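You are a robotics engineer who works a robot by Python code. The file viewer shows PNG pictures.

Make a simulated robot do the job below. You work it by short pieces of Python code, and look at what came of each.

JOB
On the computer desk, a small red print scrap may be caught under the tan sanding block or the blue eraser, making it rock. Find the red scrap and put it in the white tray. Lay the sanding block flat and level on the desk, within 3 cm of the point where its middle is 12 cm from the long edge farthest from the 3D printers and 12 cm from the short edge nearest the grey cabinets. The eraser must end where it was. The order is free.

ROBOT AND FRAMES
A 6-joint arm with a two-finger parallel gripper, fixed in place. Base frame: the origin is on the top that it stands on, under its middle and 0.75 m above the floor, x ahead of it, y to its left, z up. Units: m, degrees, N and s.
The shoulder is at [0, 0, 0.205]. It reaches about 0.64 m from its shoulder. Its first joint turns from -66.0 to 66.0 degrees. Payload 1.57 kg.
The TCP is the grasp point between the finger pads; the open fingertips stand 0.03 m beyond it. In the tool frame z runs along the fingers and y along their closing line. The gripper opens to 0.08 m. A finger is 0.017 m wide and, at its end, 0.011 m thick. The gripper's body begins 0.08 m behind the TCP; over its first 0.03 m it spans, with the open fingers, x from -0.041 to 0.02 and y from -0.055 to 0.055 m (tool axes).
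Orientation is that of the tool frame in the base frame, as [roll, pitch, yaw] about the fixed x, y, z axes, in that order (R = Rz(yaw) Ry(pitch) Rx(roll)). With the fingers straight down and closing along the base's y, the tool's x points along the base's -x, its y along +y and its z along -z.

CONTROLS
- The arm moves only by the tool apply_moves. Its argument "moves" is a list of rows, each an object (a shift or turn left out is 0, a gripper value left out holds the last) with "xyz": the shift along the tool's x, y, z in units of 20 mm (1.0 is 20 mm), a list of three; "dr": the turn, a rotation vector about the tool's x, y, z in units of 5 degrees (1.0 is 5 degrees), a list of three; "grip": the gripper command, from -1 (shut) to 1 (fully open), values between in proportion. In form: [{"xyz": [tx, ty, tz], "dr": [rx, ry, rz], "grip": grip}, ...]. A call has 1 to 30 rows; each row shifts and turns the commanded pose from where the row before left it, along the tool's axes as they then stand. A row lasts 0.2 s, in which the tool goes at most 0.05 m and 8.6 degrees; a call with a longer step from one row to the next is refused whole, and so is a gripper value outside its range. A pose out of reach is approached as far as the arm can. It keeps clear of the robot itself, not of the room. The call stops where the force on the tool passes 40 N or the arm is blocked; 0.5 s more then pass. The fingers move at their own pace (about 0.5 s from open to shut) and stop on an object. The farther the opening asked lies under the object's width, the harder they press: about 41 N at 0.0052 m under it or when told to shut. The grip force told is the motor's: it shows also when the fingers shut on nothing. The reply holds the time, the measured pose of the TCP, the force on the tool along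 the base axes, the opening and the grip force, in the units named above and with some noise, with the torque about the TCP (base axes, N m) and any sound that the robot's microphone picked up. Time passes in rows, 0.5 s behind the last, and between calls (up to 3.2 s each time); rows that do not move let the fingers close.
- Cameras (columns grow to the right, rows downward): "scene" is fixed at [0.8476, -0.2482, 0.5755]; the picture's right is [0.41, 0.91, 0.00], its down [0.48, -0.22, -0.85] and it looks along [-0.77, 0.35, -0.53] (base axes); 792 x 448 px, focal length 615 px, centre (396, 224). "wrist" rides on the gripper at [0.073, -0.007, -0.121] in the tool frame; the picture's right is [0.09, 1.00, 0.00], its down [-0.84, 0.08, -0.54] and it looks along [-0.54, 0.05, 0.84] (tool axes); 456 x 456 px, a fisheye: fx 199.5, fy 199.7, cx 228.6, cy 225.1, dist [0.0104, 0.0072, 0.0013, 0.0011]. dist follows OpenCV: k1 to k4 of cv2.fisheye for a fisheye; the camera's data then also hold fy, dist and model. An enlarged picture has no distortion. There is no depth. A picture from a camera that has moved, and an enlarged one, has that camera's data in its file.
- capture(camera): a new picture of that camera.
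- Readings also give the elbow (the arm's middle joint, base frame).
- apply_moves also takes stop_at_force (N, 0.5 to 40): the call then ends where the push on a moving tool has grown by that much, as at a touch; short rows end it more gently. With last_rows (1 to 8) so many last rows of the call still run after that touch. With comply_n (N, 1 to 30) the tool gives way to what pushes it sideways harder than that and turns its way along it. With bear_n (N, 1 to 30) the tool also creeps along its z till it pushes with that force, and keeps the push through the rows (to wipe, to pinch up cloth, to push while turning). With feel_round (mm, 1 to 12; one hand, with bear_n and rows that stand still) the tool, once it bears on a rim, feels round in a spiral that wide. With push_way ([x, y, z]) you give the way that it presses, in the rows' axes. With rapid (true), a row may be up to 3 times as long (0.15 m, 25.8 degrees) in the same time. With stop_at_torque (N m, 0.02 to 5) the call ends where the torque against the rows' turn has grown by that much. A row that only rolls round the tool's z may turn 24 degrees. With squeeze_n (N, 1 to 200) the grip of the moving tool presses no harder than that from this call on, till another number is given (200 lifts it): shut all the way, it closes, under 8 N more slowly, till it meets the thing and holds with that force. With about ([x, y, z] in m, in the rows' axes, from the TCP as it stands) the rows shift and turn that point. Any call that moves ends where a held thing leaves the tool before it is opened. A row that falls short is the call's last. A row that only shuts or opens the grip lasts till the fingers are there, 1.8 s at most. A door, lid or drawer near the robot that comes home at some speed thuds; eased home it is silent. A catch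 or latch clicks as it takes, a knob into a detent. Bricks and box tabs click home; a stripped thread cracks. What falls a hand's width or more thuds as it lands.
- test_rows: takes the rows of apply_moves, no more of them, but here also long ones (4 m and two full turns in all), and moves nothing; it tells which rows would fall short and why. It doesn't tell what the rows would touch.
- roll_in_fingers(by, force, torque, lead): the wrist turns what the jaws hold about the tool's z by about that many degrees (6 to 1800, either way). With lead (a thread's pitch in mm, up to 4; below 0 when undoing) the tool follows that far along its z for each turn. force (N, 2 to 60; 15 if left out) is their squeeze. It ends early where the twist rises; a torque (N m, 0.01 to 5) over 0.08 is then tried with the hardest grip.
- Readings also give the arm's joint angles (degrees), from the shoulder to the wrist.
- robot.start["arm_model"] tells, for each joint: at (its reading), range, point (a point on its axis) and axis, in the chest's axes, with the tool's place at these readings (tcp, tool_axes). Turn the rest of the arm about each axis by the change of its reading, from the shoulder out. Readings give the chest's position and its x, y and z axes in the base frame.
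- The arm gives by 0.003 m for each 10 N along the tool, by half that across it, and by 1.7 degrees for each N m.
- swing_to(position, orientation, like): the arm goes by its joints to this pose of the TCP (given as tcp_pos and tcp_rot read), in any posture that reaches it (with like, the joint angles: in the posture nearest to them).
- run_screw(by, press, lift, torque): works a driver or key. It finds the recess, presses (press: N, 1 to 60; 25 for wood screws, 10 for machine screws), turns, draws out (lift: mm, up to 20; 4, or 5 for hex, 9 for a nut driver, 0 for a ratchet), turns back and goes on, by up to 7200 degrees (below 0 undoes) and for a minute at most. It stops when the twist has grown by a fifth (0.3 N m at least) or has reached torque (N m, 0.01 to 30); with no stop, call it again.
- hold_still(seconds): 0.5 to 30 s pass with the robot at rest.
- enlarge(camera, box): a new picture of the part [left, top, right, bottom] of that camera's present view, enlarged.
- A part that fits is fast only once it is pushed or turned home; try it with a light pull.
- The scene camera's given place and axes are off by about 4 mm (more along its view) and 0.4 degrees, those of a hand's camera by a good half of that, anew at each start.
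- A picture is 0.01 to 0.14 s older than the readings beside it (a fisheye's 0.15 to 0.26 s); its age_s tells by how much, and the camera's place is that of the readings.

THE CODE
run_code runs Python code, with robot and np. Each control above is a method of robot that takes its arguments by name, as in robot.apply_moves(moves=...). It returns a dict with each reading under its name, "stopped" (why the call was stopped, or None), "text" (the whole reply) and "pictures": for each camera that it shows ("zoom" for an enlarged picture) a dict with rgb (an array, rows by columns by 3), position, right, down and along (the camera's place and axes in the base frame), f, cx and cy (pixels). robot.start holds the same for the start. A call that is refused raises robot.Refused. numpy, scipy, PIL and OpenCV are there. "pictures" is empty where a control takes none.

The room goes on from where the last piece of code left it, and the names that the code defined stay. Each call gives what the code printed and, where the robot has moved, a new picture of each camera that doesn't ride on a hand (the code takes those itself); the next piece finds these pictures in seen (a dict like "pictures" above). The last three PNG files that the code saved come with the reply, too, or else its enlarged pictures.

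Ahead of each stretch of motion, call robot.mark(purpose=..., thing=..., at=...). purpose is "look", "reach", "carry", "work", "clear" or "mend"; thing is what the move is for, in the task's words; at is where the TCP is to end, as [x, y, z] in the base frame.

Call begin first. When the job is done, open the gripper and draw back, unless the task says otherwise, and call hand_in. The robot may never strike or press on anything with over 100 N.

Request:
begin()

```text
The code runs in /workdir/runs/start0.
time: 0.0
tcp_pos: [0.1726, -0.1514, 0.2652]
tcp_rot: [180.0, 0.0, -180.0]
contact_force: [-0.6, 0.8, 0.4]
torque: [-0.01, 0.03, -0.03]
grip_width: 0.08
grasp_force: 0.0
joint angles: [31.3, 3.5, 0.0, 78.7, 0.0, 97.7, -31.3]
elbow: [0.0299, -0.018, 0.4289]
chest position: [0.0001, 0.0006, 0.2051]
chest axes: [[1.0, 0.0, 0.0], [0.0, 1.0, 0.0], [0.0, 0.0, 1.0]]
at 0 s; pictures: scene
```

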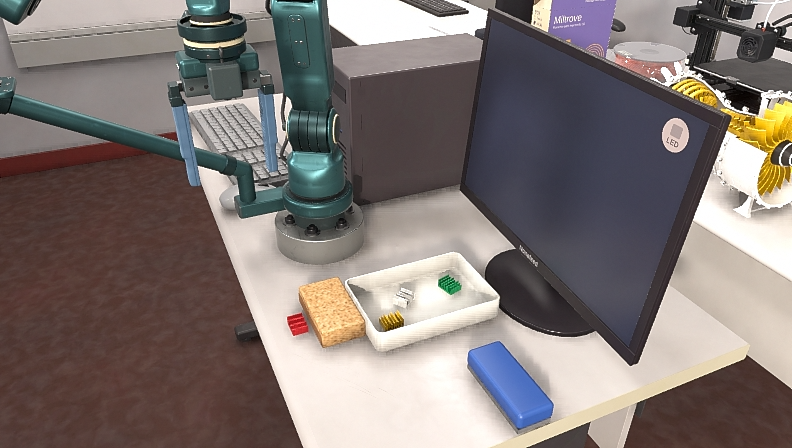

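```python
print(robot.start.keys())
print(robot.start['arm_model'])
from PIL import Image
s=robot.start['pictures']['scene']
print({k:v for k,v in s.items() if k!='rgb'})
def save(p,name):
    Image.fromarray(p['rgb']).save(name)
z1=robot.enlarge(camera='scene',box=[270,250,430,370])['pictures']['zoom']; save(z1,'z1.png')
z2=robot.enlarge(camera='scene',box=[440,320,600,440])['pictures']['zoom']; save(z2,'z2.png')
w=robot.capture(camera='wrist')['pictures']['wrist']; Image.fromarray(w['rgb']).resize((912,912),Image.LANCZOS).save('w0.png')
print({k:v for k,v in z1.items() if k!='rgb'},z1['rgb'].shape)
print({k:v for k,v in w.items() if k!='rgb'})
```

```text
dict_keys(['stopped', 'text', 'time', 'tcp_pos', 'tcp_rot', 'contact_force', 'torque', 'grip_width', 'grasp_force', 'joint angles', 'elbow', 'chest position', 'chest axes', 'pictures', 'arm_model'])
{'at': [31.3, 3.54, 0.0, 78.72, 0.0, 97.74, -31.32], 'range': [[-64.0, 64.0], [-84.0, 118.0], [0.0, 0.0], [2.0, 147.0], [-164.0, 164.0], [-115.0, 115.0], [-172.0, 172.0]], 'point': [[0.0, 0.0, -0.105], [0.0, 0.0, 0.0], [0.0036, -0.0022, 0.0679], [0.032, -0.0194, 0.2249], [0.0816, -0.0496, 0.2565], [0.1719, -0.1518, 0.2742], [0.1718, -0.1518, 0.2152]], 'axis': [[0.0, 0.0, -1.0], [0.5195, 0.8545, 0.0], [0.0, 0.0, 0.0], [0.5195, 0.8545, 0.0], [0.8467, -0.5148, 0.1347], [0.5195, 0.8545, 0.0], [0.0, 0.0001, -1.0]], 'slides': [False, False, False, False, False, False, False], 'tcp': [0.1718, -0.1518, 0.0602], 'tool_axes': [[-1.0, -0.0004, 0.0], [-0.0004, 1.0, 0.0001], [0.0, 0.0001, -1.0]]}
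{'position': array([ 0.8476, -0.2482,  0.5755]), 'right': array([0.4144, 0.9101, 0.    ]), 'down': array([ 0.4801, -0.2186, -0.8495]), 'along': array([-0.7731,  0.3521, -0.5275]), 'f': 615.4, 'cx': 396.0, 'cy': 224.0, 'age_s': 0.123}
{'position': array([ 0.8476, -0.2482,  0.5755]), 'right': array([0.4144, 0.9101, 0.    ]), 'down': array([ 0.4801, -0.2186, -0.8495]), 'along': array([-0.7731,  0.3521, -0.5275]), 'f': 2297.6, 'cx': 567.7, 'cy': -97.1, 'age_s': 0.123} (448, 792, 3)
{'position': array([ 0.101 , -0.1596,  0.3865]), 'right': array([-0.0938,  0.9956,  0.0011]), 'down': array([0.8365, 0.0782, 0.5424]), 'along': array([ 0.5398,  0.0518, -0.8402]), 'f': 199.5, 'cx': 228.6, 'cy': 225.1, 'fy': 199.7, 'dist': array([0.0104, 0.0072, 0.0013, 0.0011]), 'model': 'fisheye', 'age_s': 0.214}
at 0 s; pictures: z1.png, z2.png, w0.png
```

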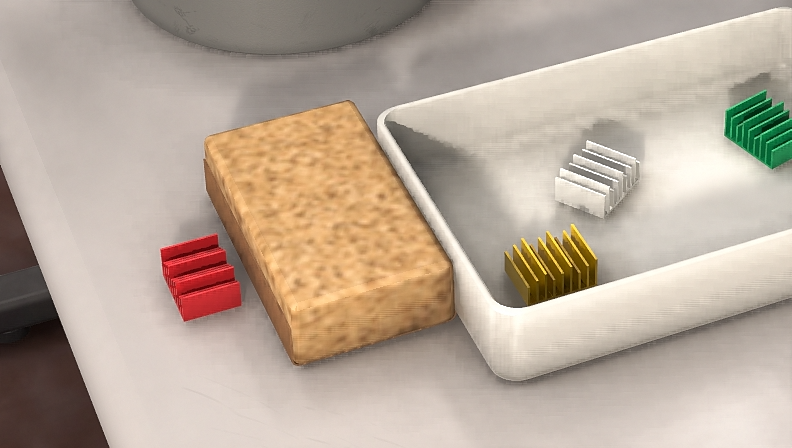

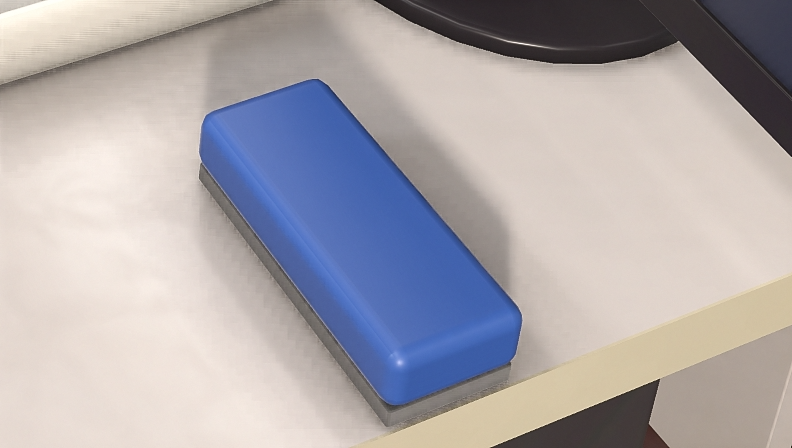

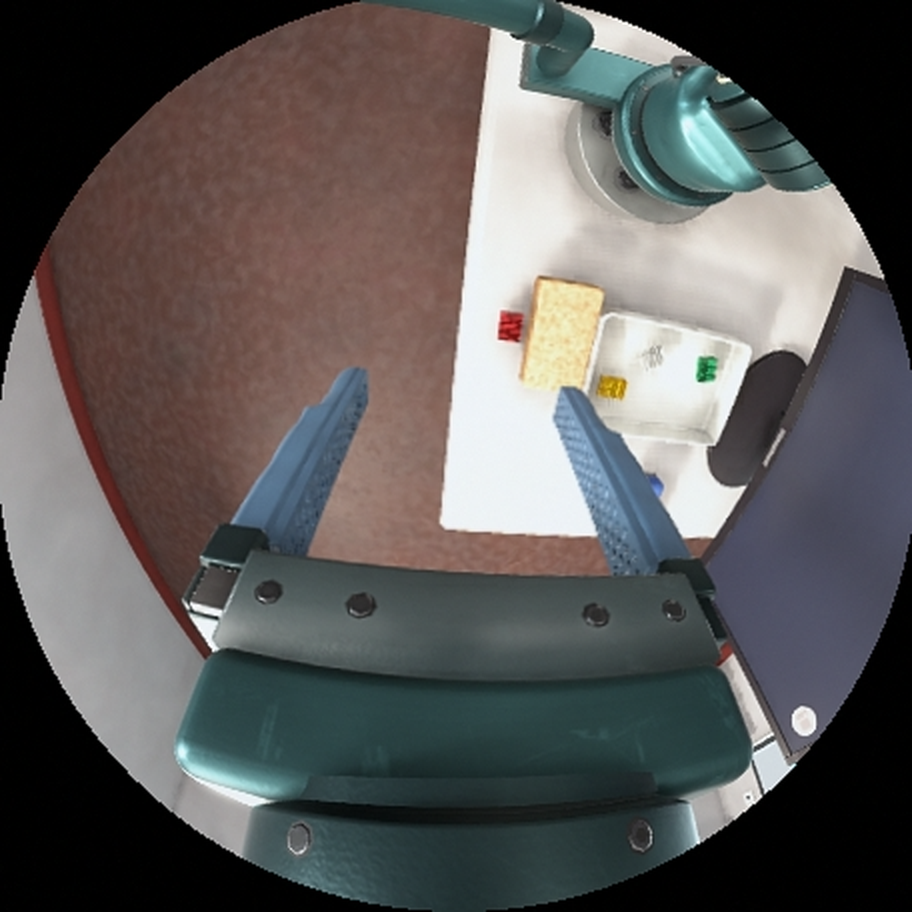

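```python
a=robot.enlarge(camera='wrist',box=[320,330,440,450])['pictures']['zoom']; save(a,'a.png')
b=robot.enlarge(camera='wrist',box=[0,120,200,440])['pictures']['zoom']; save(b,'b.png')
c=robot.enlarge(camera='scene',box=[0,0,396,224])['pictures']['zoom']; save(c,'c.png')
print({k:v for k,v in a.items() if k!='rgb'},a['rgb'].shape)
```

```text
{'position': array([ 0.101 , -0.1596,  0.3865]), 'right': array([-0.0938,  0.9956,  0.0011]), 'down': array([0.8365, 0.0782, 0.5424]), 'along': array([ 0.5398,  0.0518, -0.8402]), 'f': 285.1, 'cx': -155.5, 'cy': -155.5, 'age_s': 0.214} (456, 456, 3)
at 0 s; pictures: a.png, b.png, c.png
```

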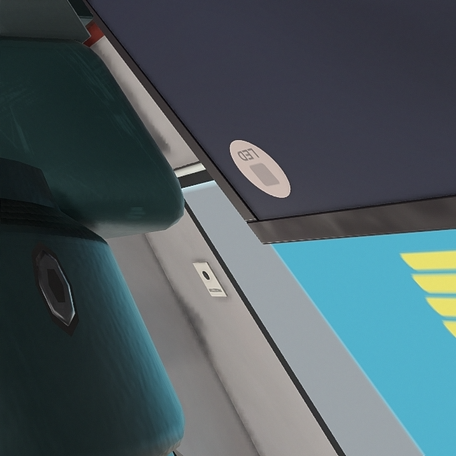

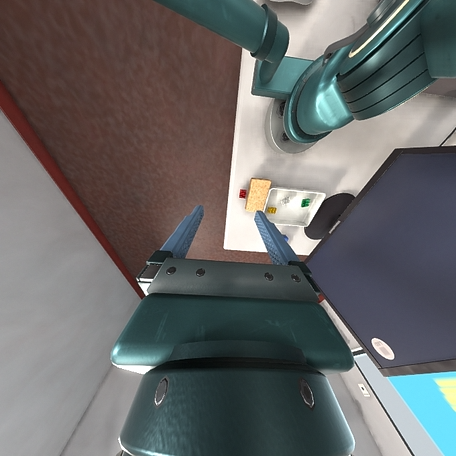

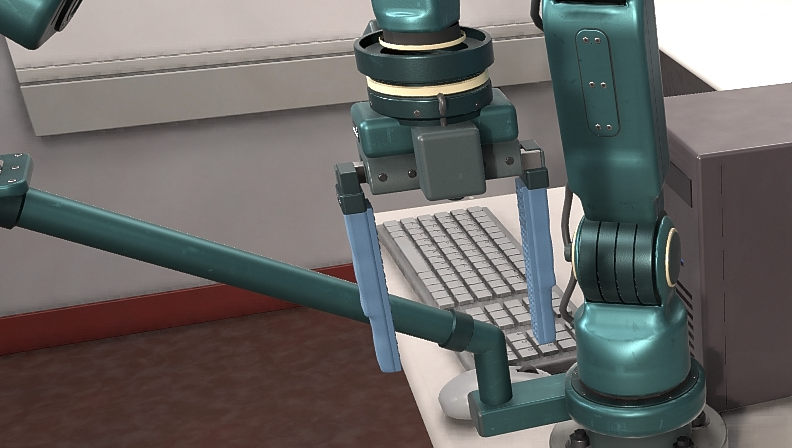

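```python
import cv2
def ray(p,u,v):
    if p.get('model')=='fisheye':
        K=np.array([[p['f'],0,p['cx']],[0,p['fy'],p['cy']],[0,0,1]])
        x,y=cv2.fisheye.undistortPoints(np.array([[[u,v]]],float),K,np.array(p['dist']))[0,0]
    else:
        x,y=(u-p['cx'])/p['f'],(v-p['cy'])/p['f']
    d=np.array(p['along'])+x*np.array(p['right'])+y*np.array(p['down'])
    return np.array(p['position']),d/np.linalg.norm(d)
def hit(p,u,v,z=0):
    o,d=ray(p,u,v); return o+d*(z-o[2])/d[2]
def proj(p,P):
    q=np.array(P)-p['position']; x,y,z=q@p['right'],q@p['down'],q@p['along']
    if p.get('model')=='fisheye':
        K=np.array([[p['f'],0,p['cx']],[0,p['fy'],p['cy']],[0,0,1]])
        return cv2.fisheye.distortPoints(np.array([[[x/z,y/z]]]),K,np.array(p['dist']))[0,0]
    return np.array([p['cx']+p['f']*x/z,p['cy']+p['f']*y/z])
def tri(*obs):
    A=np.zeros((3,3));b=np.zeros(3);R=[]
    for p,u,v in obs:
        o,d=ray(p,u,v);M=np.eye(3)-np.outer(d,d);A+=M;b+=M@o;R.append((o,M))
    P=np.linalg.solve(A,b);return P,[np.linalg.norm(M@(P-o)) for o,M in R]
np.set_printoptions(precision=4,suppress=True)
for n,(u,v) in dict(e1=(302,447),e2=(203,190),e3=(748,345),e4=(490,445),far=(190,106),base=(320,264)).items(): print(n,hit(s,u,v))
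for n,(u,v) in dict(corner=(441,527),e=(490,30),e2=(590,538),e3=(700,537)).items(): print(n,hit(w,u/2,v/2))
wz=robot.enlarge(camera='wrist',box=[235,125,325,215])['pictures']['zoom']; Image.fromarray(wz['rgb']).resize((912,912),Image.LANCZOS).save('wz.png')
wz2=robot.enlarge(camera='wrist',box=[205,110,395,300])['pictures']['zoom']; Image.fromarray(wz2['rgb']).resize((912,912),Image.LANCZOS).save('wz2.png')
z3=robot.enlarge(camera='scene',box=[270,275,390,350])['pictures']['zoom']; Image.fromarray(z3['rgb']).resize((1584,896),Image.LANCZOS).save('z3.png')
for q in (wz,wz2,z3): print({k:v for k,v in q.items() if k!='rgb'})
```

```text
e1 [ 0.3912 -0.156   0.    ]
e2 [-0.2656 -0.1539  0.    ]
e3 [0.4816 0.4393 0.    ]
e4 [0.4761 0.037  0.    ]
far [-0.7369 -0.1071  0.    ]
base [ 0.0643 -0.0255  0.    ]
corner [ 0.4727 -0.1459  0.    ]
e [-0.0913 -0.1483  0.    ]
e2 [0.4803 0.0674 0.    ]
e3 [0.4773 0.2656 0.    ]
{'position': array([ 0.101 , -0.1596,  0.3865]), 'right': array([-0.0938,  0.9956,  0.0011]), 'down': array([0.8365, 0.0782, 0.5424]), 'along': array([ 0.5398,  0.0518, -0.8402]), 'f': 835.8, 'cx': -25.7, 'cy': 498.0, 'age_s': 0.214}
{'position': array([ 0.101 , -0.1596,  0.3865]), 'right': array([-0.0938,  0.9956,  0.0011]), 'down': array([0.8365, 0.0782, 0.5424]), 'along': array([ 0.5398,  0.0518, -0.8402]), 'f': 326.1, 'cx': 43.2, 'cy': 285.8, 'age_s': 0.214}
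{'position': array([ 0.8476, -0.2482,  0.5755]), 'right': array([0.4144, 0.9101, 0.    ]), 'down': array([ 0.4801, -0.2186, -0.8495]), 'along': array([-0.7731,  0.3521, -0.5275]), 'f': 3676.2, 'cx': 790.2, 'cy': -304.6, 'age_s': 0.123}
at 0 s; pictures: wz.png, wz2.png, z3.png
```

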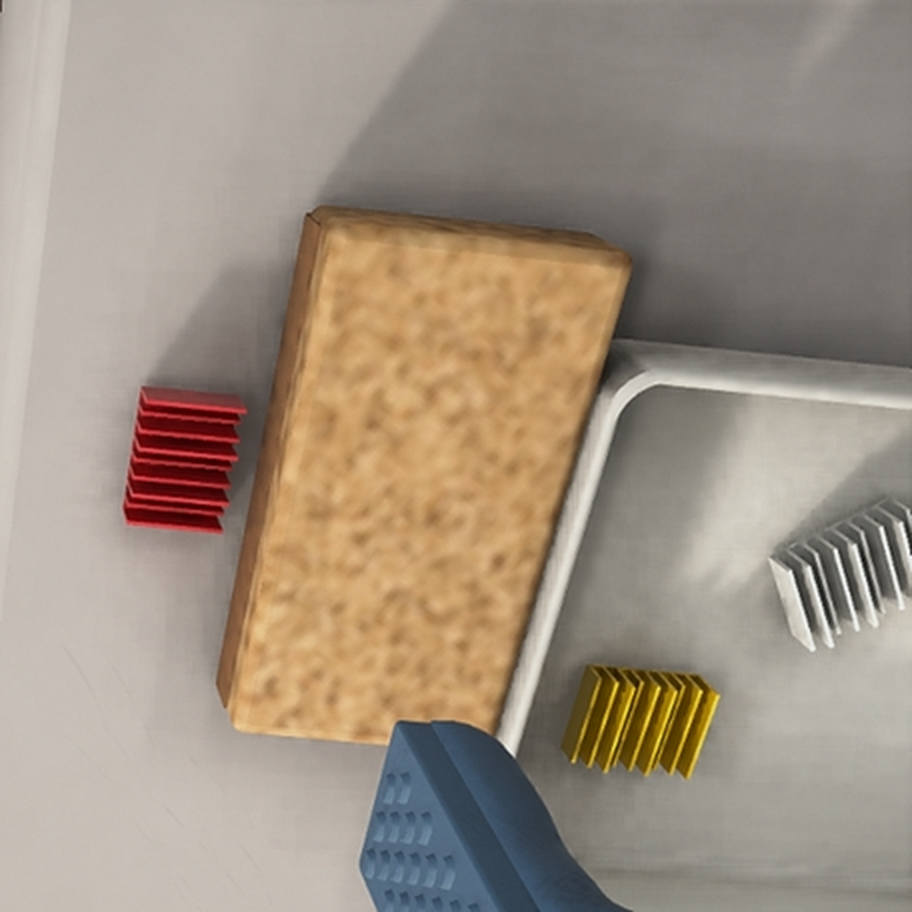

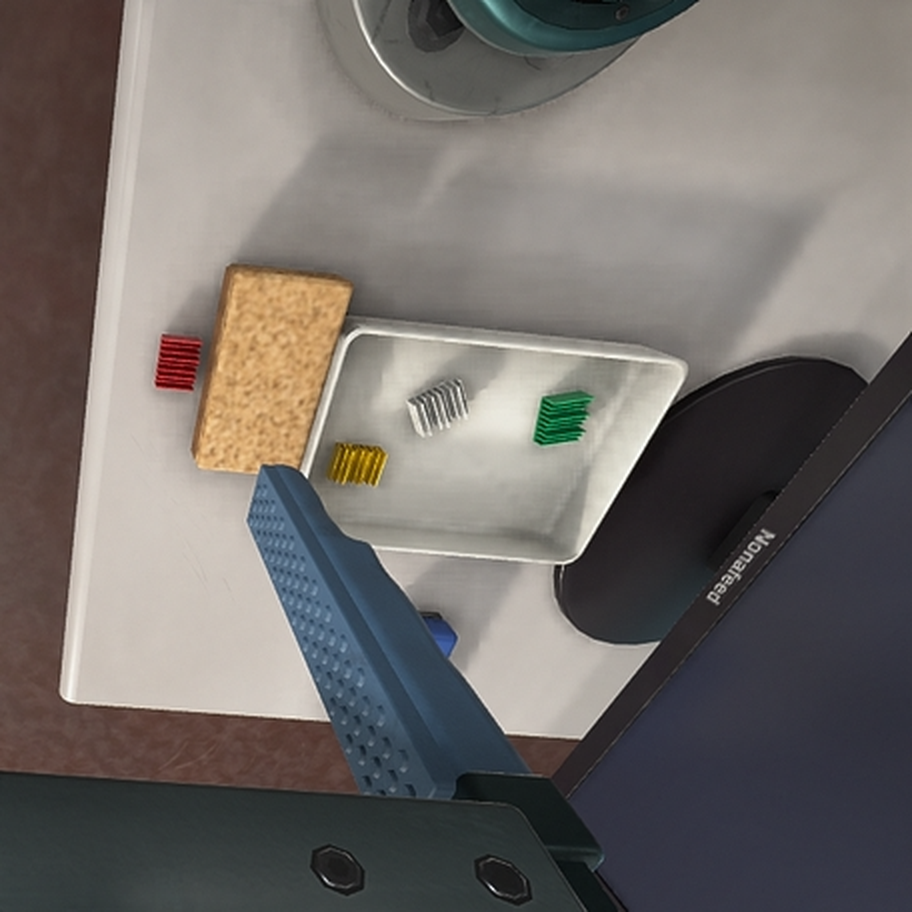

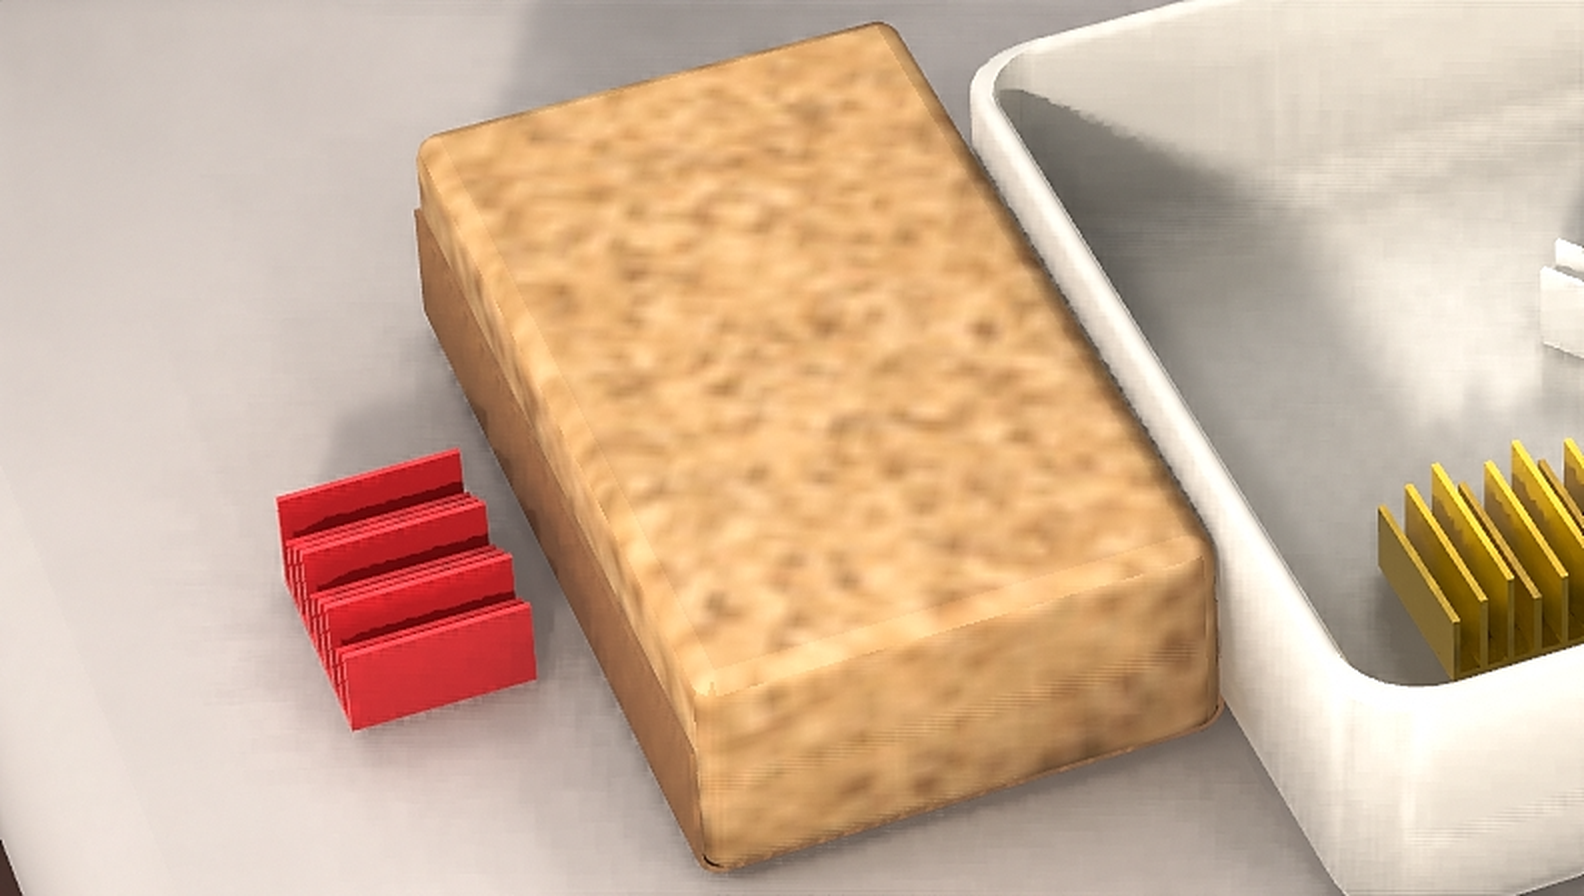

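```python
def H(p,u,v,z=0,k=2): return hit(p,(u+.5)/k-.5,(v+.5)/k-.5,z)
def T(*obs): return tri(*[(p,(u+.5)/k-.5,(v+.5)/k-.5) for p,u,v,k in obs])
print('scrap bottom front', H(z3,353,730),H(z3,536,679))
print('scrap top front L',T((z3,342,655,2),(wz,126,524,2)))
print('scrap top front R',T((z3,530,602,2),(wz,222,532,2)))
print('scrap top back L',T((z3,277,497,2),(wz,146,401,2)))
print('scrap top back R',T((z3,459,449,2),(wz,246,410,2)))
print('scrap bottom back L',H(wz,142,387), H(wz,124,510))
print('block bottom', H(z3,708,873),H(z3,1224,718),H(z3,424,315), H(wz,306,213),H(wz,217,685))
print('block top back L',T((z3,425,145,2),(wz,328,228,2)))
print('block top back R',T((z3,890,24,2),(wz,632,258,2)))
print('block top front L',T((z3,702,692,2),(wz,234,728,2)))
for z in (0.025,0.03,0.035): print(z,H(z3,425,145,z),H(z3,890,24,z),H(z3,702,692,z),H(z3,1212,545,z))
print('tray corner',T((z3,990,70,2),(wz,622,382,2)))
z4=robot.enlarge(camera='scene',box=[330,240,520,360])['pictures']['zoom']; Image.fromarray(z4['rgb']).resize((1584,896),Image.LANCZOS).save('z4.png')
z5=robot.enlarge(camera='scene',box=[450,335,570,435])['pictures']['zoom']; Image.fromarray(z5['rgb']).resize((1584,896),Image.LANCZOS).save('z5.png')
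z6=robot.enlarge(camera='scene',box=[140,40,300,200])['pictures']['zoom']; Image.fromarray(z6['rgb']).resize((1584,896),Image.LANCZOS).save('z6.png')
```

```text
scrap bottom front [ 0.2108 -0.113   0.    ] [ 0.2111 -0.0912  0.    ]
scrap top front L (array([ 0.2113, -0.111 ,  0.0121]), [np.float64(0.002307178996558557), np.float64(0.002307178996558573)])
scrap top front R (array([ 0.2112, -0.0889,  0.012 ]), [np.float64(0.002114543436470613), np.float64(0.0021145434364706044)])
scrap top back L (array([ 0.1839, -0.1108,  0.0141]), [np.float64(0.0021080170728637227), np.float64(0.002108017072863773)])
scrap top back R (array([ 0.1839, -0.0889,  0.0138]), [np.float64(0.0020571971898037133), np.float64(0.0020571971898037393)])
scrap bottom back L [ 0.1844 -0.1081  0.    ] [ 0.212 -0.108  0.   ]
block bottom [ 0.25   -0.0835  0.    ] [ 0.2503 -0.0212  0.    ] [ 0.1416 -0.0836  0.    ] [ 0.1461 -0.0792  0.    ] [ 0.2525 -0.0788  0.    ]
block top back L (array([ 0.145 , -0.0811,  0.0284]), [np.float64(0.0009086256925795086), np.float64(0.0009086256925795357)])
block top back R (array([ 0.1447, -0.0207,  0.0283]), [np.float64(0.0016541949855943365), np.float64(0.0016541949855943257)])
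block top front L (array([ 0.2513, -0.0808,  0.028 ]), [np.float64(0.001978367341035074), np.float64(0.0019783673410350934)])
0.025 [ 0.1408 -0.081   0.025 ] [ 0.1412 -0.0211  0.025 ] [ 0.2484 -0.082   0.025 ] [ 0.249  -0.0215  0.025 ]
0.03 [ 0.1473 -0.0826  0.03  ] [ 0.1476 -0.0232  0.03  ] [ 0.2539 -0.0835  0.03  ] [ 0.2544 -0.0235  0.03  ]
0.035 [ 0.1537 -0.0841  0.035 ] [ 0.154  -0.0252  0.035 ] [ 0.2593 -0.085   0.035 ] [ 0.2599 -0.0256  0.035 ]
tray corner (array([ 0.1669, -0.0166,  0.0345]), [np.float64(0.0005140196114811045), np.float64(0.0005140196114811599)])
at 0 s; pictures: z4.png, z5.png, z6.png
```

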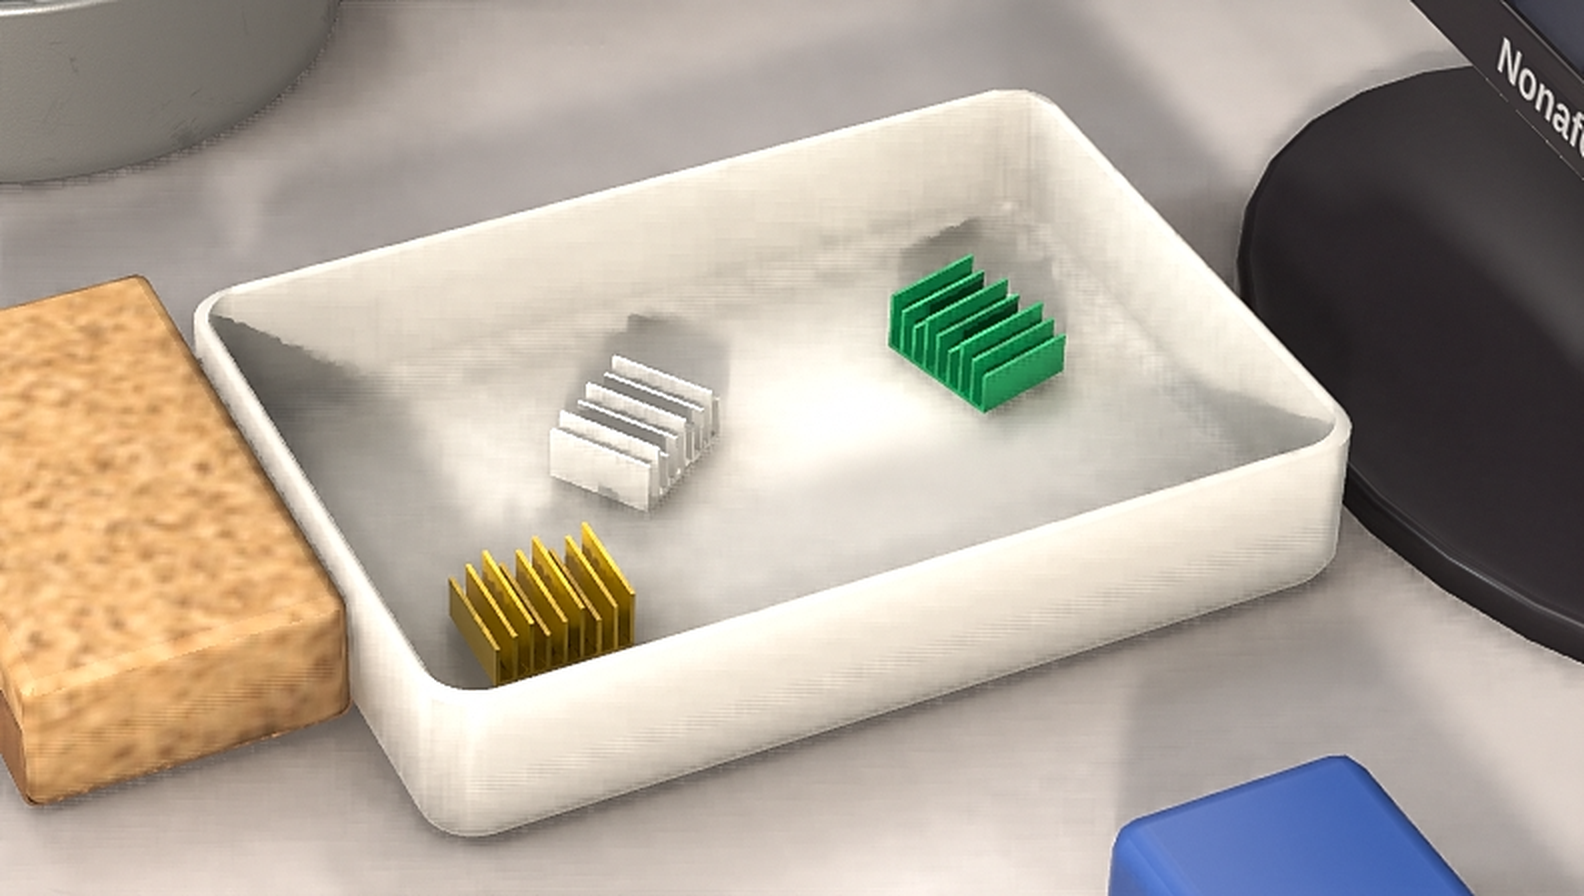

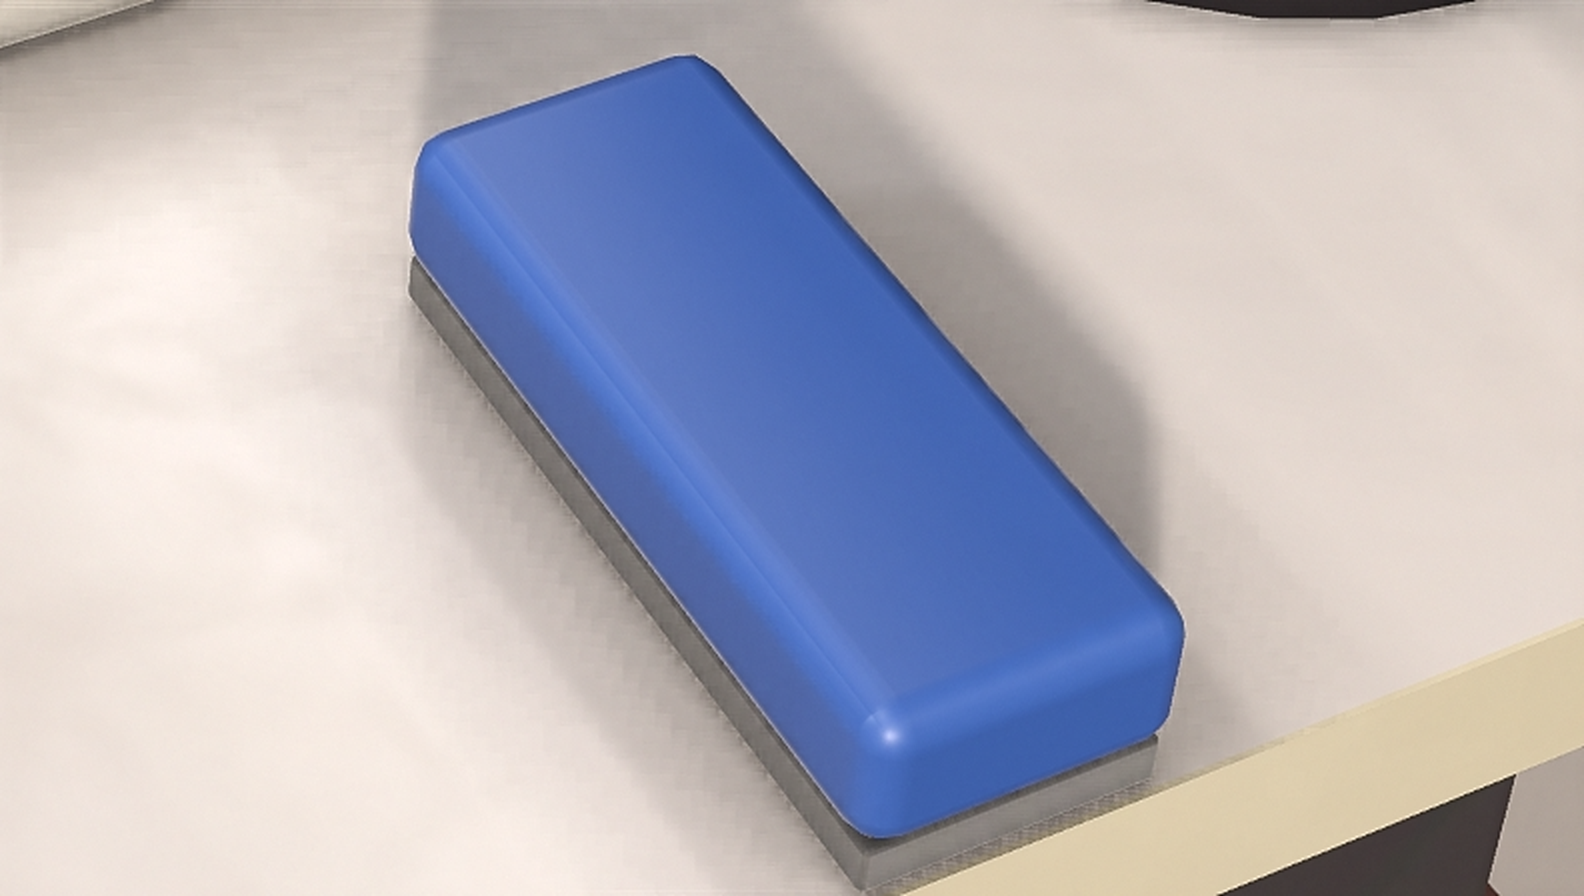

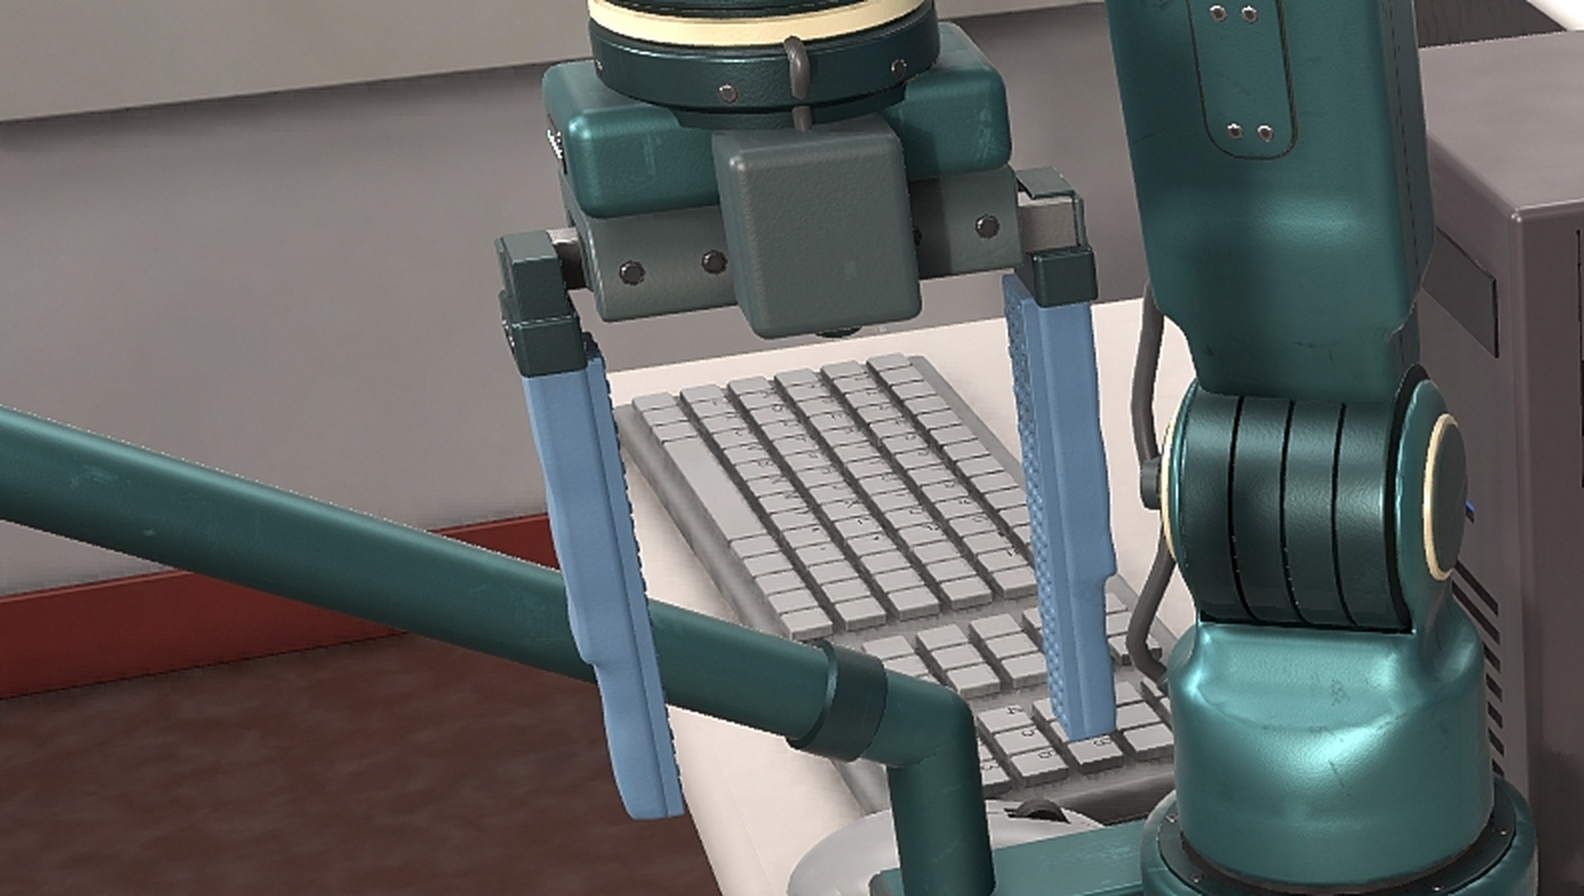

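```python
print('tray bottom',H(z4,470,837),H(z4,1325,578),H(z4,352,700),H(z4,425,817))
for z in (0.03,0.035): print('tray rim',z,H(z4,196,315,z),H(z4,222,290,z),H(z4,1010,90,z),H(z4,1350,420,z),H(z4,470,690,z))
print('eraser',H(z5,408,293),H(z5,863,890),H(z5,1152,778))
print('scraps',H(z4,540,620,.008),H(z4,635,440,.008),H(z4,975,340,.008))
print('monitor top',T((s,729,114,1),(w,792,760,2)),T((s,489,10,1),(w,846,268,2)))
print('fingers in scene', [proj(z6,[0.1726+dx,-0.1514+dy,0.2352])*2 for dy in (-.051,-.04,.04,.051) for dx in (0.0085,-0.0085)])
print('fingers in wrist', [proj(w,[0.1726+dx,-0.1514+dy,0.2352])*2 for dy in (-.051,-.04,.04,.051) for dx in (0.0085,-0.0085)])
print('fingers in wz', [proj(wz,[0.1726+dx,-0.1514+dy,0.2352])*2 for dy in (.04,.051) for dx in (0.0085,-0.0085)])
zb=robot.enlarge(camera='scene',box=[260,195,380,270])['pictures']['zoom']; Image.fromarray(zb['rgb']).resize((1584,896),Image.LANCZOS).save('zb.png')
ze=robot.enlarge(camera='scene',box=[230,330,400,448])['pictures']['zoom']; Image.fromarray(ze['rgb']).resize((1584,896),Image.LANCZOS).save('ze.png')
wf=robot.enlarge(camera='wrist',box=[150,150,320,300])['pictures']['zoom']; Image.fromarray(wf['rgb']).resize((912,912),Image.LANCZOS).save('wf.png')
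print('fingers in wf', [proj(wf,[0.1726+dx,-0.1514+dy,0.2352])*2 for dy in (-.051,-.04,.04,.051) for dx in (0.0085,-0.0085)])
print('desk',H(wz2,60,697),H(wz2,122,0),H(wz2,320,719),H(wz2,580,739))
```

```text
tray bottom [ 0.2896 -0.0148  0.    ] [0.2928 0.1616 0.    ] [ 0.2476 -0.0203  0.    ] [ 0.2816 -0.0201  0.    ]
tray rim 0.03 [ 0.1636 -0.0182  0.03  ] [ 0.1581 -0.0107  0.03  ] [0.1614 0.1643 0.03  ] [0.2848 0.1691 0.03  ] [ 0.2851 -0.0124  0.03  ]
tray rim 0.035 [ 0.1699 -0.0203  0.035 ] [ 0.1644 -0.0129  0.035 ] [0.1677 0.1606 0.035 ] [0.29   0.1653 0.035 ] [ 0.2903 -0.0146  0.035 ]
eraser [0.3614 0.0739 0.    ] [0.4767 0.0739 0.    ] [0.4773 0.1183 0.    ]
scraps [0.2502 0.0166 0.008 ] [0.2094 0.0552 0.008 ] [0.2089 0.1311 0.008 ]
monitor top (array([0.4893, 0.2507, 0.3625]), [np.float64(0.0008718864755099849), np.float64(0.000871886475509984)]) (array([0.0914, 0.1485, 0.2918]), [np.float64(0.1197544515796176), np.float64(0.11975445157961759)])
fingers in scene [array([640.6944, 832.0545]), array([627.7985, 796.8059]), array([695.1246, 821.5352]), array([681.3147, 786.6641]), array([1073.9091,  748.3303]), array([1054.0294,  716.0308]), array([1123.7574,  738.6965]), array([1103.117 ,  706.7282])]
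fingers in wrist [array([341.544 , 407.8234]), array([339.9348, 371.5487]), array([366.0469, 409.4989]), array([365.5556, 372.9892]), array([548.5402, 424.5856]), array([556.5343, 389.659 ]), array([571.8476, 426.8443]), array([580.7353, 392.5224])]
fingers in wz [array([338.3964, 886.7994]), array([376.535 , 735.4491]), array([442.6743, 895.4493]), array([486.5066, 745.1073])]
fingers in wf [array([130.5621, 351.627 ]), array([123.6383, 259.9695]), array([193.6502, 356.8602]), array([190.3799, 265.8311]), array([639.9605, 393.8821]), array([661.7951, 307.2332]), array([699.6602, 398.8342]), array([724.7544, 312.7626])]
desk [ 0.4704 -0.1461  0.    ] [ 0.0425 -0.1488  0.    ] [0.4751 0.0694 0.    ] [0.4778 0.2953 0.    ]
at 0 s; pictures: zb.png, ze.png, wf.png
```

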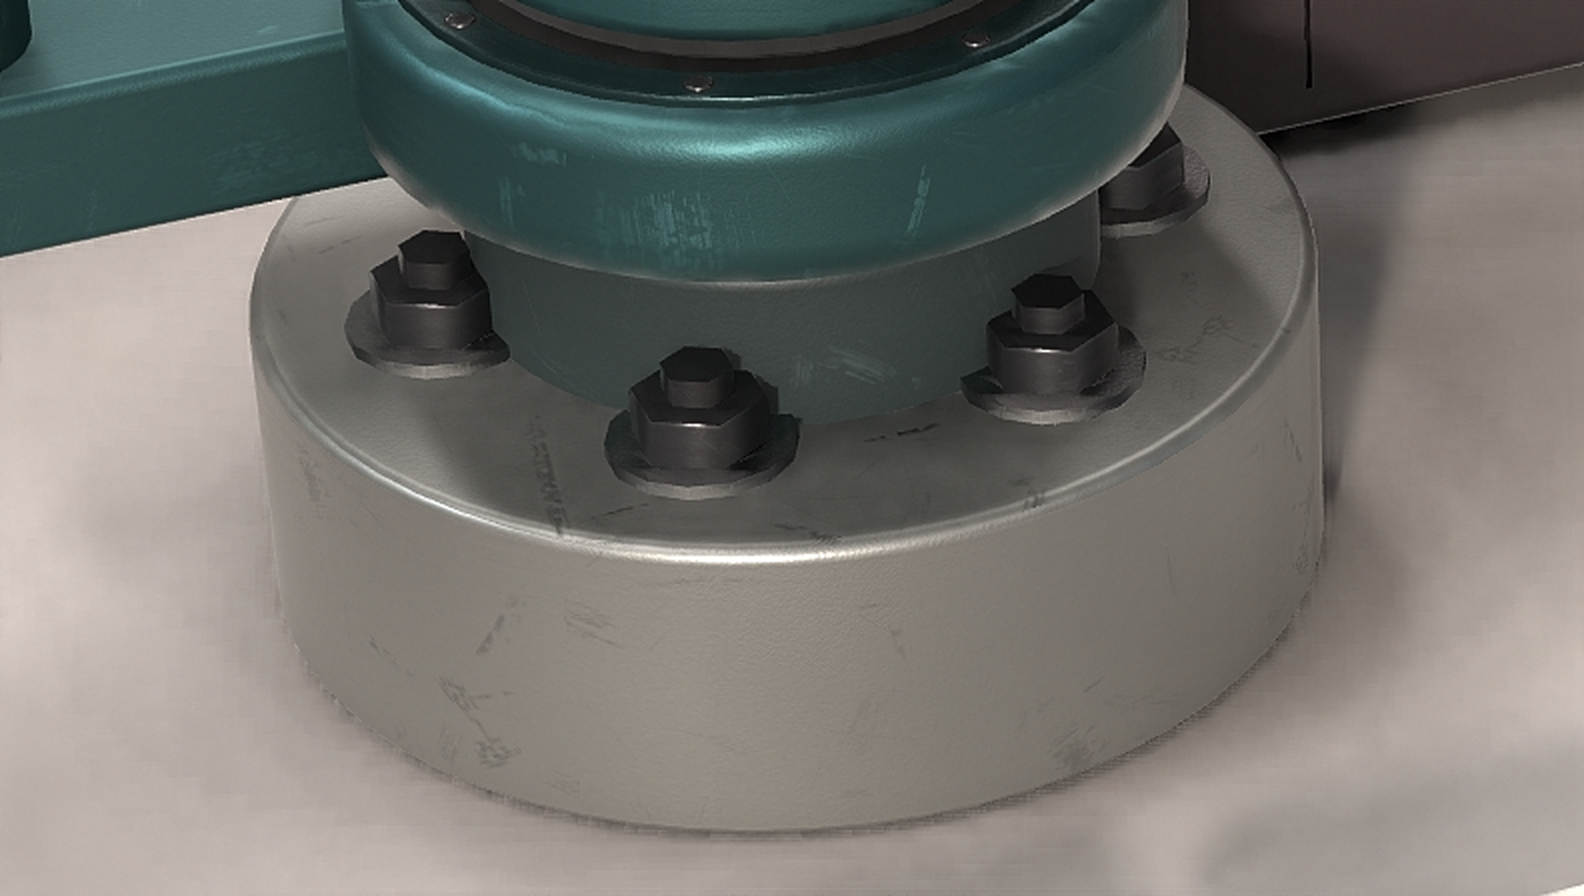

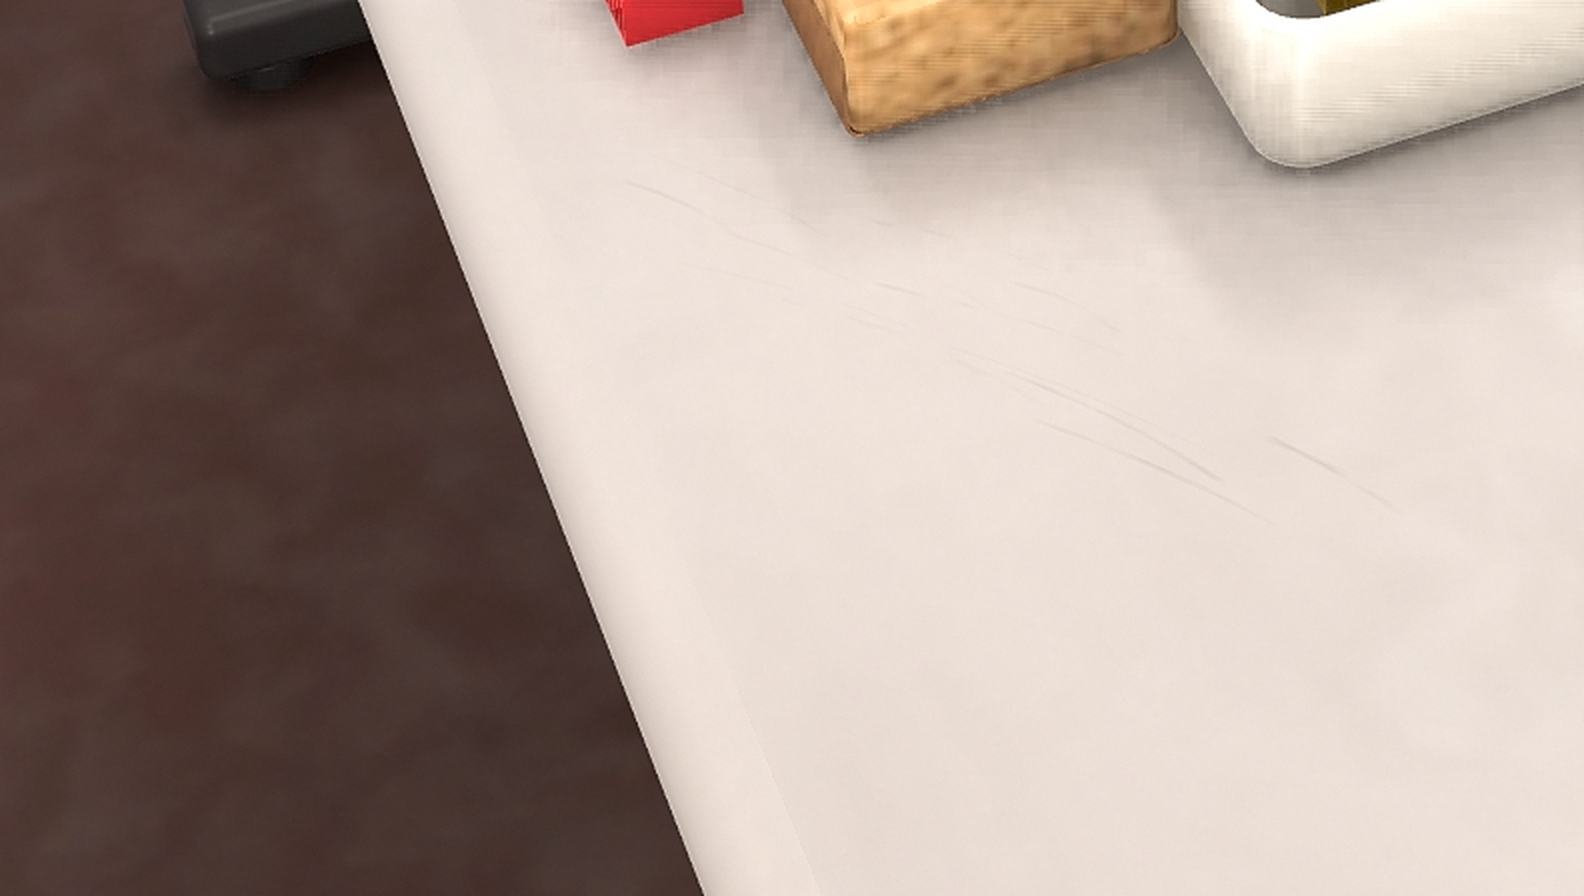

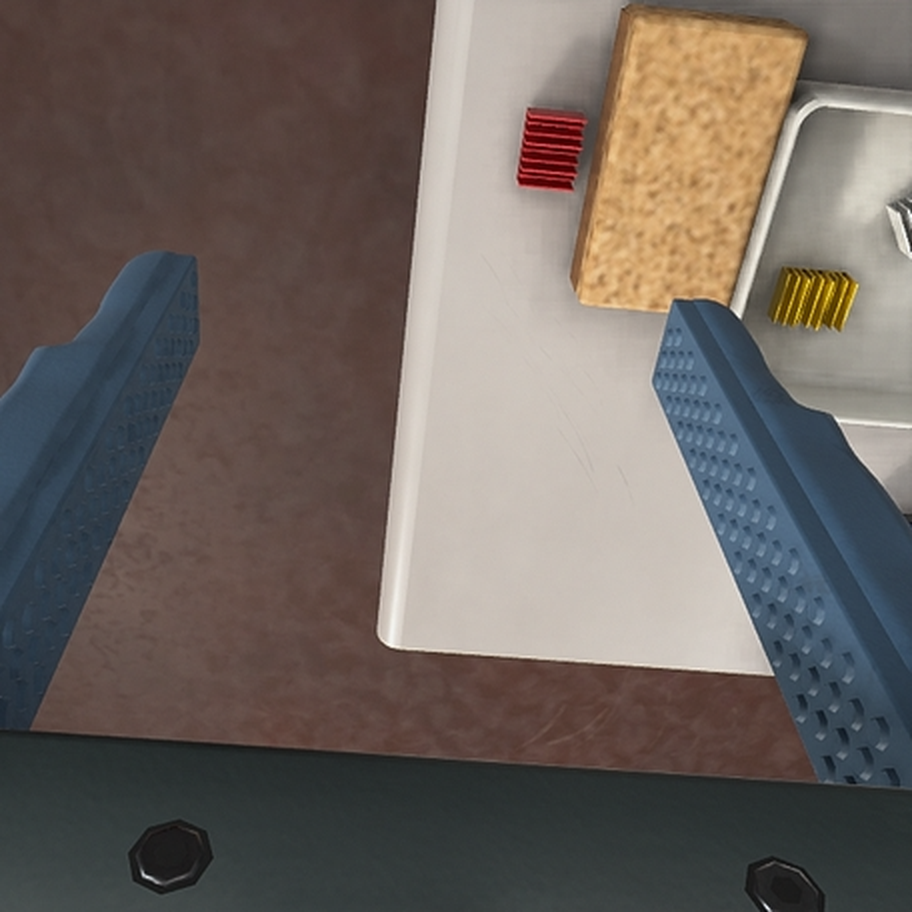

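```python
from scipy.spatial.transform import Rotation as Ro, Slerp
R0=np.diag([-1.,1,-1])
def RY(yaw,pitch=0): return Ro.from_euler('z',yaw,degrees=True).as_matrix()@Ro.from_euler('y',pitch,degrees=True).as_matrix()@R0
cur=dict(p=np.array([0.1722,-0.1516,0.2652]),R=R0.copy(),g=1.0)
def rows_from(poses,st=None):
    st=st or cur; p,R=st['p'],st['R']; rows=[]
    for P,Q,g in poses:
        r={'xyz':(R.T@(np.array(P)-p)/0.02).tolist(),'dr':(Ro.from_matrix(R.T@Q).as_rotvec(degrees=True)/5).tolist()}
        if g is not None: r['grip']=float(g)
        rows.append(r); p,R=np.array(P),Q
    return rows
def bez(ctrl,t):
    c=[np.array(x,float) for x in ctrl]
    while len(c)>1: c=[(1-t)*a+t*b for a,b in zip(c,c[1:])]
    return c[0]
def path(ctrl,Q,n,g=None,st=None,rspan=(0,1),gspan=(0,1)):
    st=st or cur; sl=Slerp([0,1],Ro.from_matrix([st['R'],Q])); out=[]
    for i in range(1,n+1):
        u=i/n; t=0.35*u+0.65*(3*u*u-2*u**3)
        tr=np.clip((u-rspan[0])/(rspan[1]-rspan[0]),0,1); tr=0.6*tr+0.4*(3*tr*tr-2*tr**3)
        tg=np.clip((u-gspan[0])/(gspan[1]-gspan[0]),0,1)
        out.append((bez([st['p']]+list(ctrl),t),sl(min(tr,1)).as_matrix(),None if g is None else st['g']+(g-st['g'])*tg))
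    return out
def go(poses,**kw):
    r=robot.apply_moves(moves=rows_from(poses),**kw)
    cur['p'],cur['R']=np.array(poses[-1][0]),poses[-1][1]
    gs=[g for _,_,g in poses if g is not None]
    if gs: cur['g']=gs[-1]
    if r['stopped']: cur['p']=np.array(r['tcp_pos'])
    print(r['text']); return r
route=[([0.198,-0.1,0.085],RY(90),None),([0.198,-0.1,0.033],RY(90),None),([0.198,-0.1,0.1],RY(90),None),([0.253,0.09,0.1],RY(0),None),([0.253,0.09,0.036],RY(0),None),([0.253,0.09,0.1],RY(0),None),([0.15,-0.051,0.1],RY(0),None),([0.15,-0.051,0.034],RY(0),None),([0.15,-0.051,0.08],RY(0),None),([0.31,-0.03,0.08],RY(0),None),([0.31,-0.03,0.034],RY(0),None)]
print(robot.test_rows(moves=rows_from(route))['text'])
print(robot.test_rows(moves=rows_from(path([[0.198,-0.1,0.17],[0.198,-0.1,0.08]],RY(90),13,0.25)))['text'])
```

```text
would fall short: row 8 (row 8: joint 3 at its end (1 is at the shoulder); short by 0.023 m and 0.0 degrees; another posture of the arm reaches the last pose)
every row is in reach
at 0 s; pictures: scene
```

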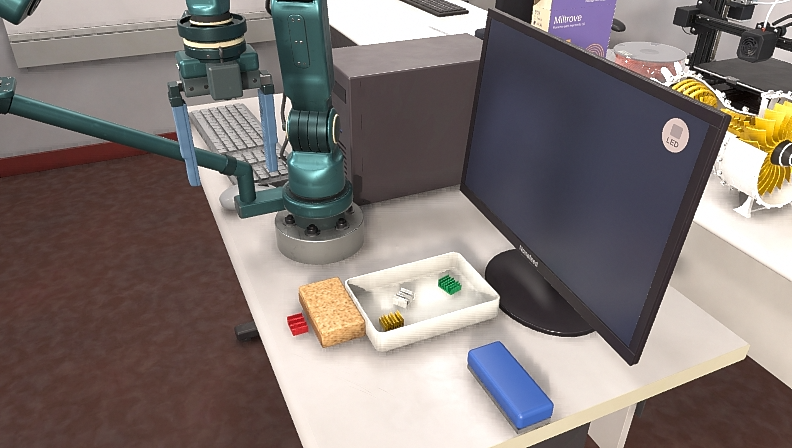

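```python
for pit in (5,7,9,11,14):
    route=[([0.253,0.09,0.1],RY(0),None),([0.16,-0.051,0.1],RY(0,pit),None),([0.151,-0.051,0.034],RY(0,pit),None),([0.155,-0.056,0.06],RY(0,pit),None),([0.315,-0.03,0.08],RY(0,pit),None),([0.315,-0.03,0.034],RY(0,pit),None)]
    print(pit,robot.test_rows(moves=rows_from(route))['text'])
# base ring centre as a check of the scene camera
pts=np.array([H(zb,u,v)[:2] for u,v in [(300,660),(400,752),(520,803),(640,826),(760,831),(900,820),(1050,785),(1200,712),(1290,625),(1320,560)]])
A=np.c_[2*pts,np.ones(len(pts))];c=np.linalg.lstsq(A,(pts**2).sum(1),rcond=None)[0];print(c[:2],np.sqrt(c[2]+c[:2]@c[:2]))
print(H(ze,360,0,-.012),H(ze,705,895,-.012),H(ze,822,895),H(z5,880,890),H(z5,1583,620))
```

```text
5 every row is in reach
7 every row is in reach
9 every row is in reach
11 every row is in reach
14 every row is in reach
[-0.0042 -0.0006] 0.07454145871055239
[ 0.1645 -0.1519 -0.012 ] [ 0.3834 -0.1528 -0.012 ] [ 0.4001 -0.1391  0.    ] [0.4776 0.0758 0.    ] [0.4795 0.1872 0.    ]
at 0 s; pictures: scene
```

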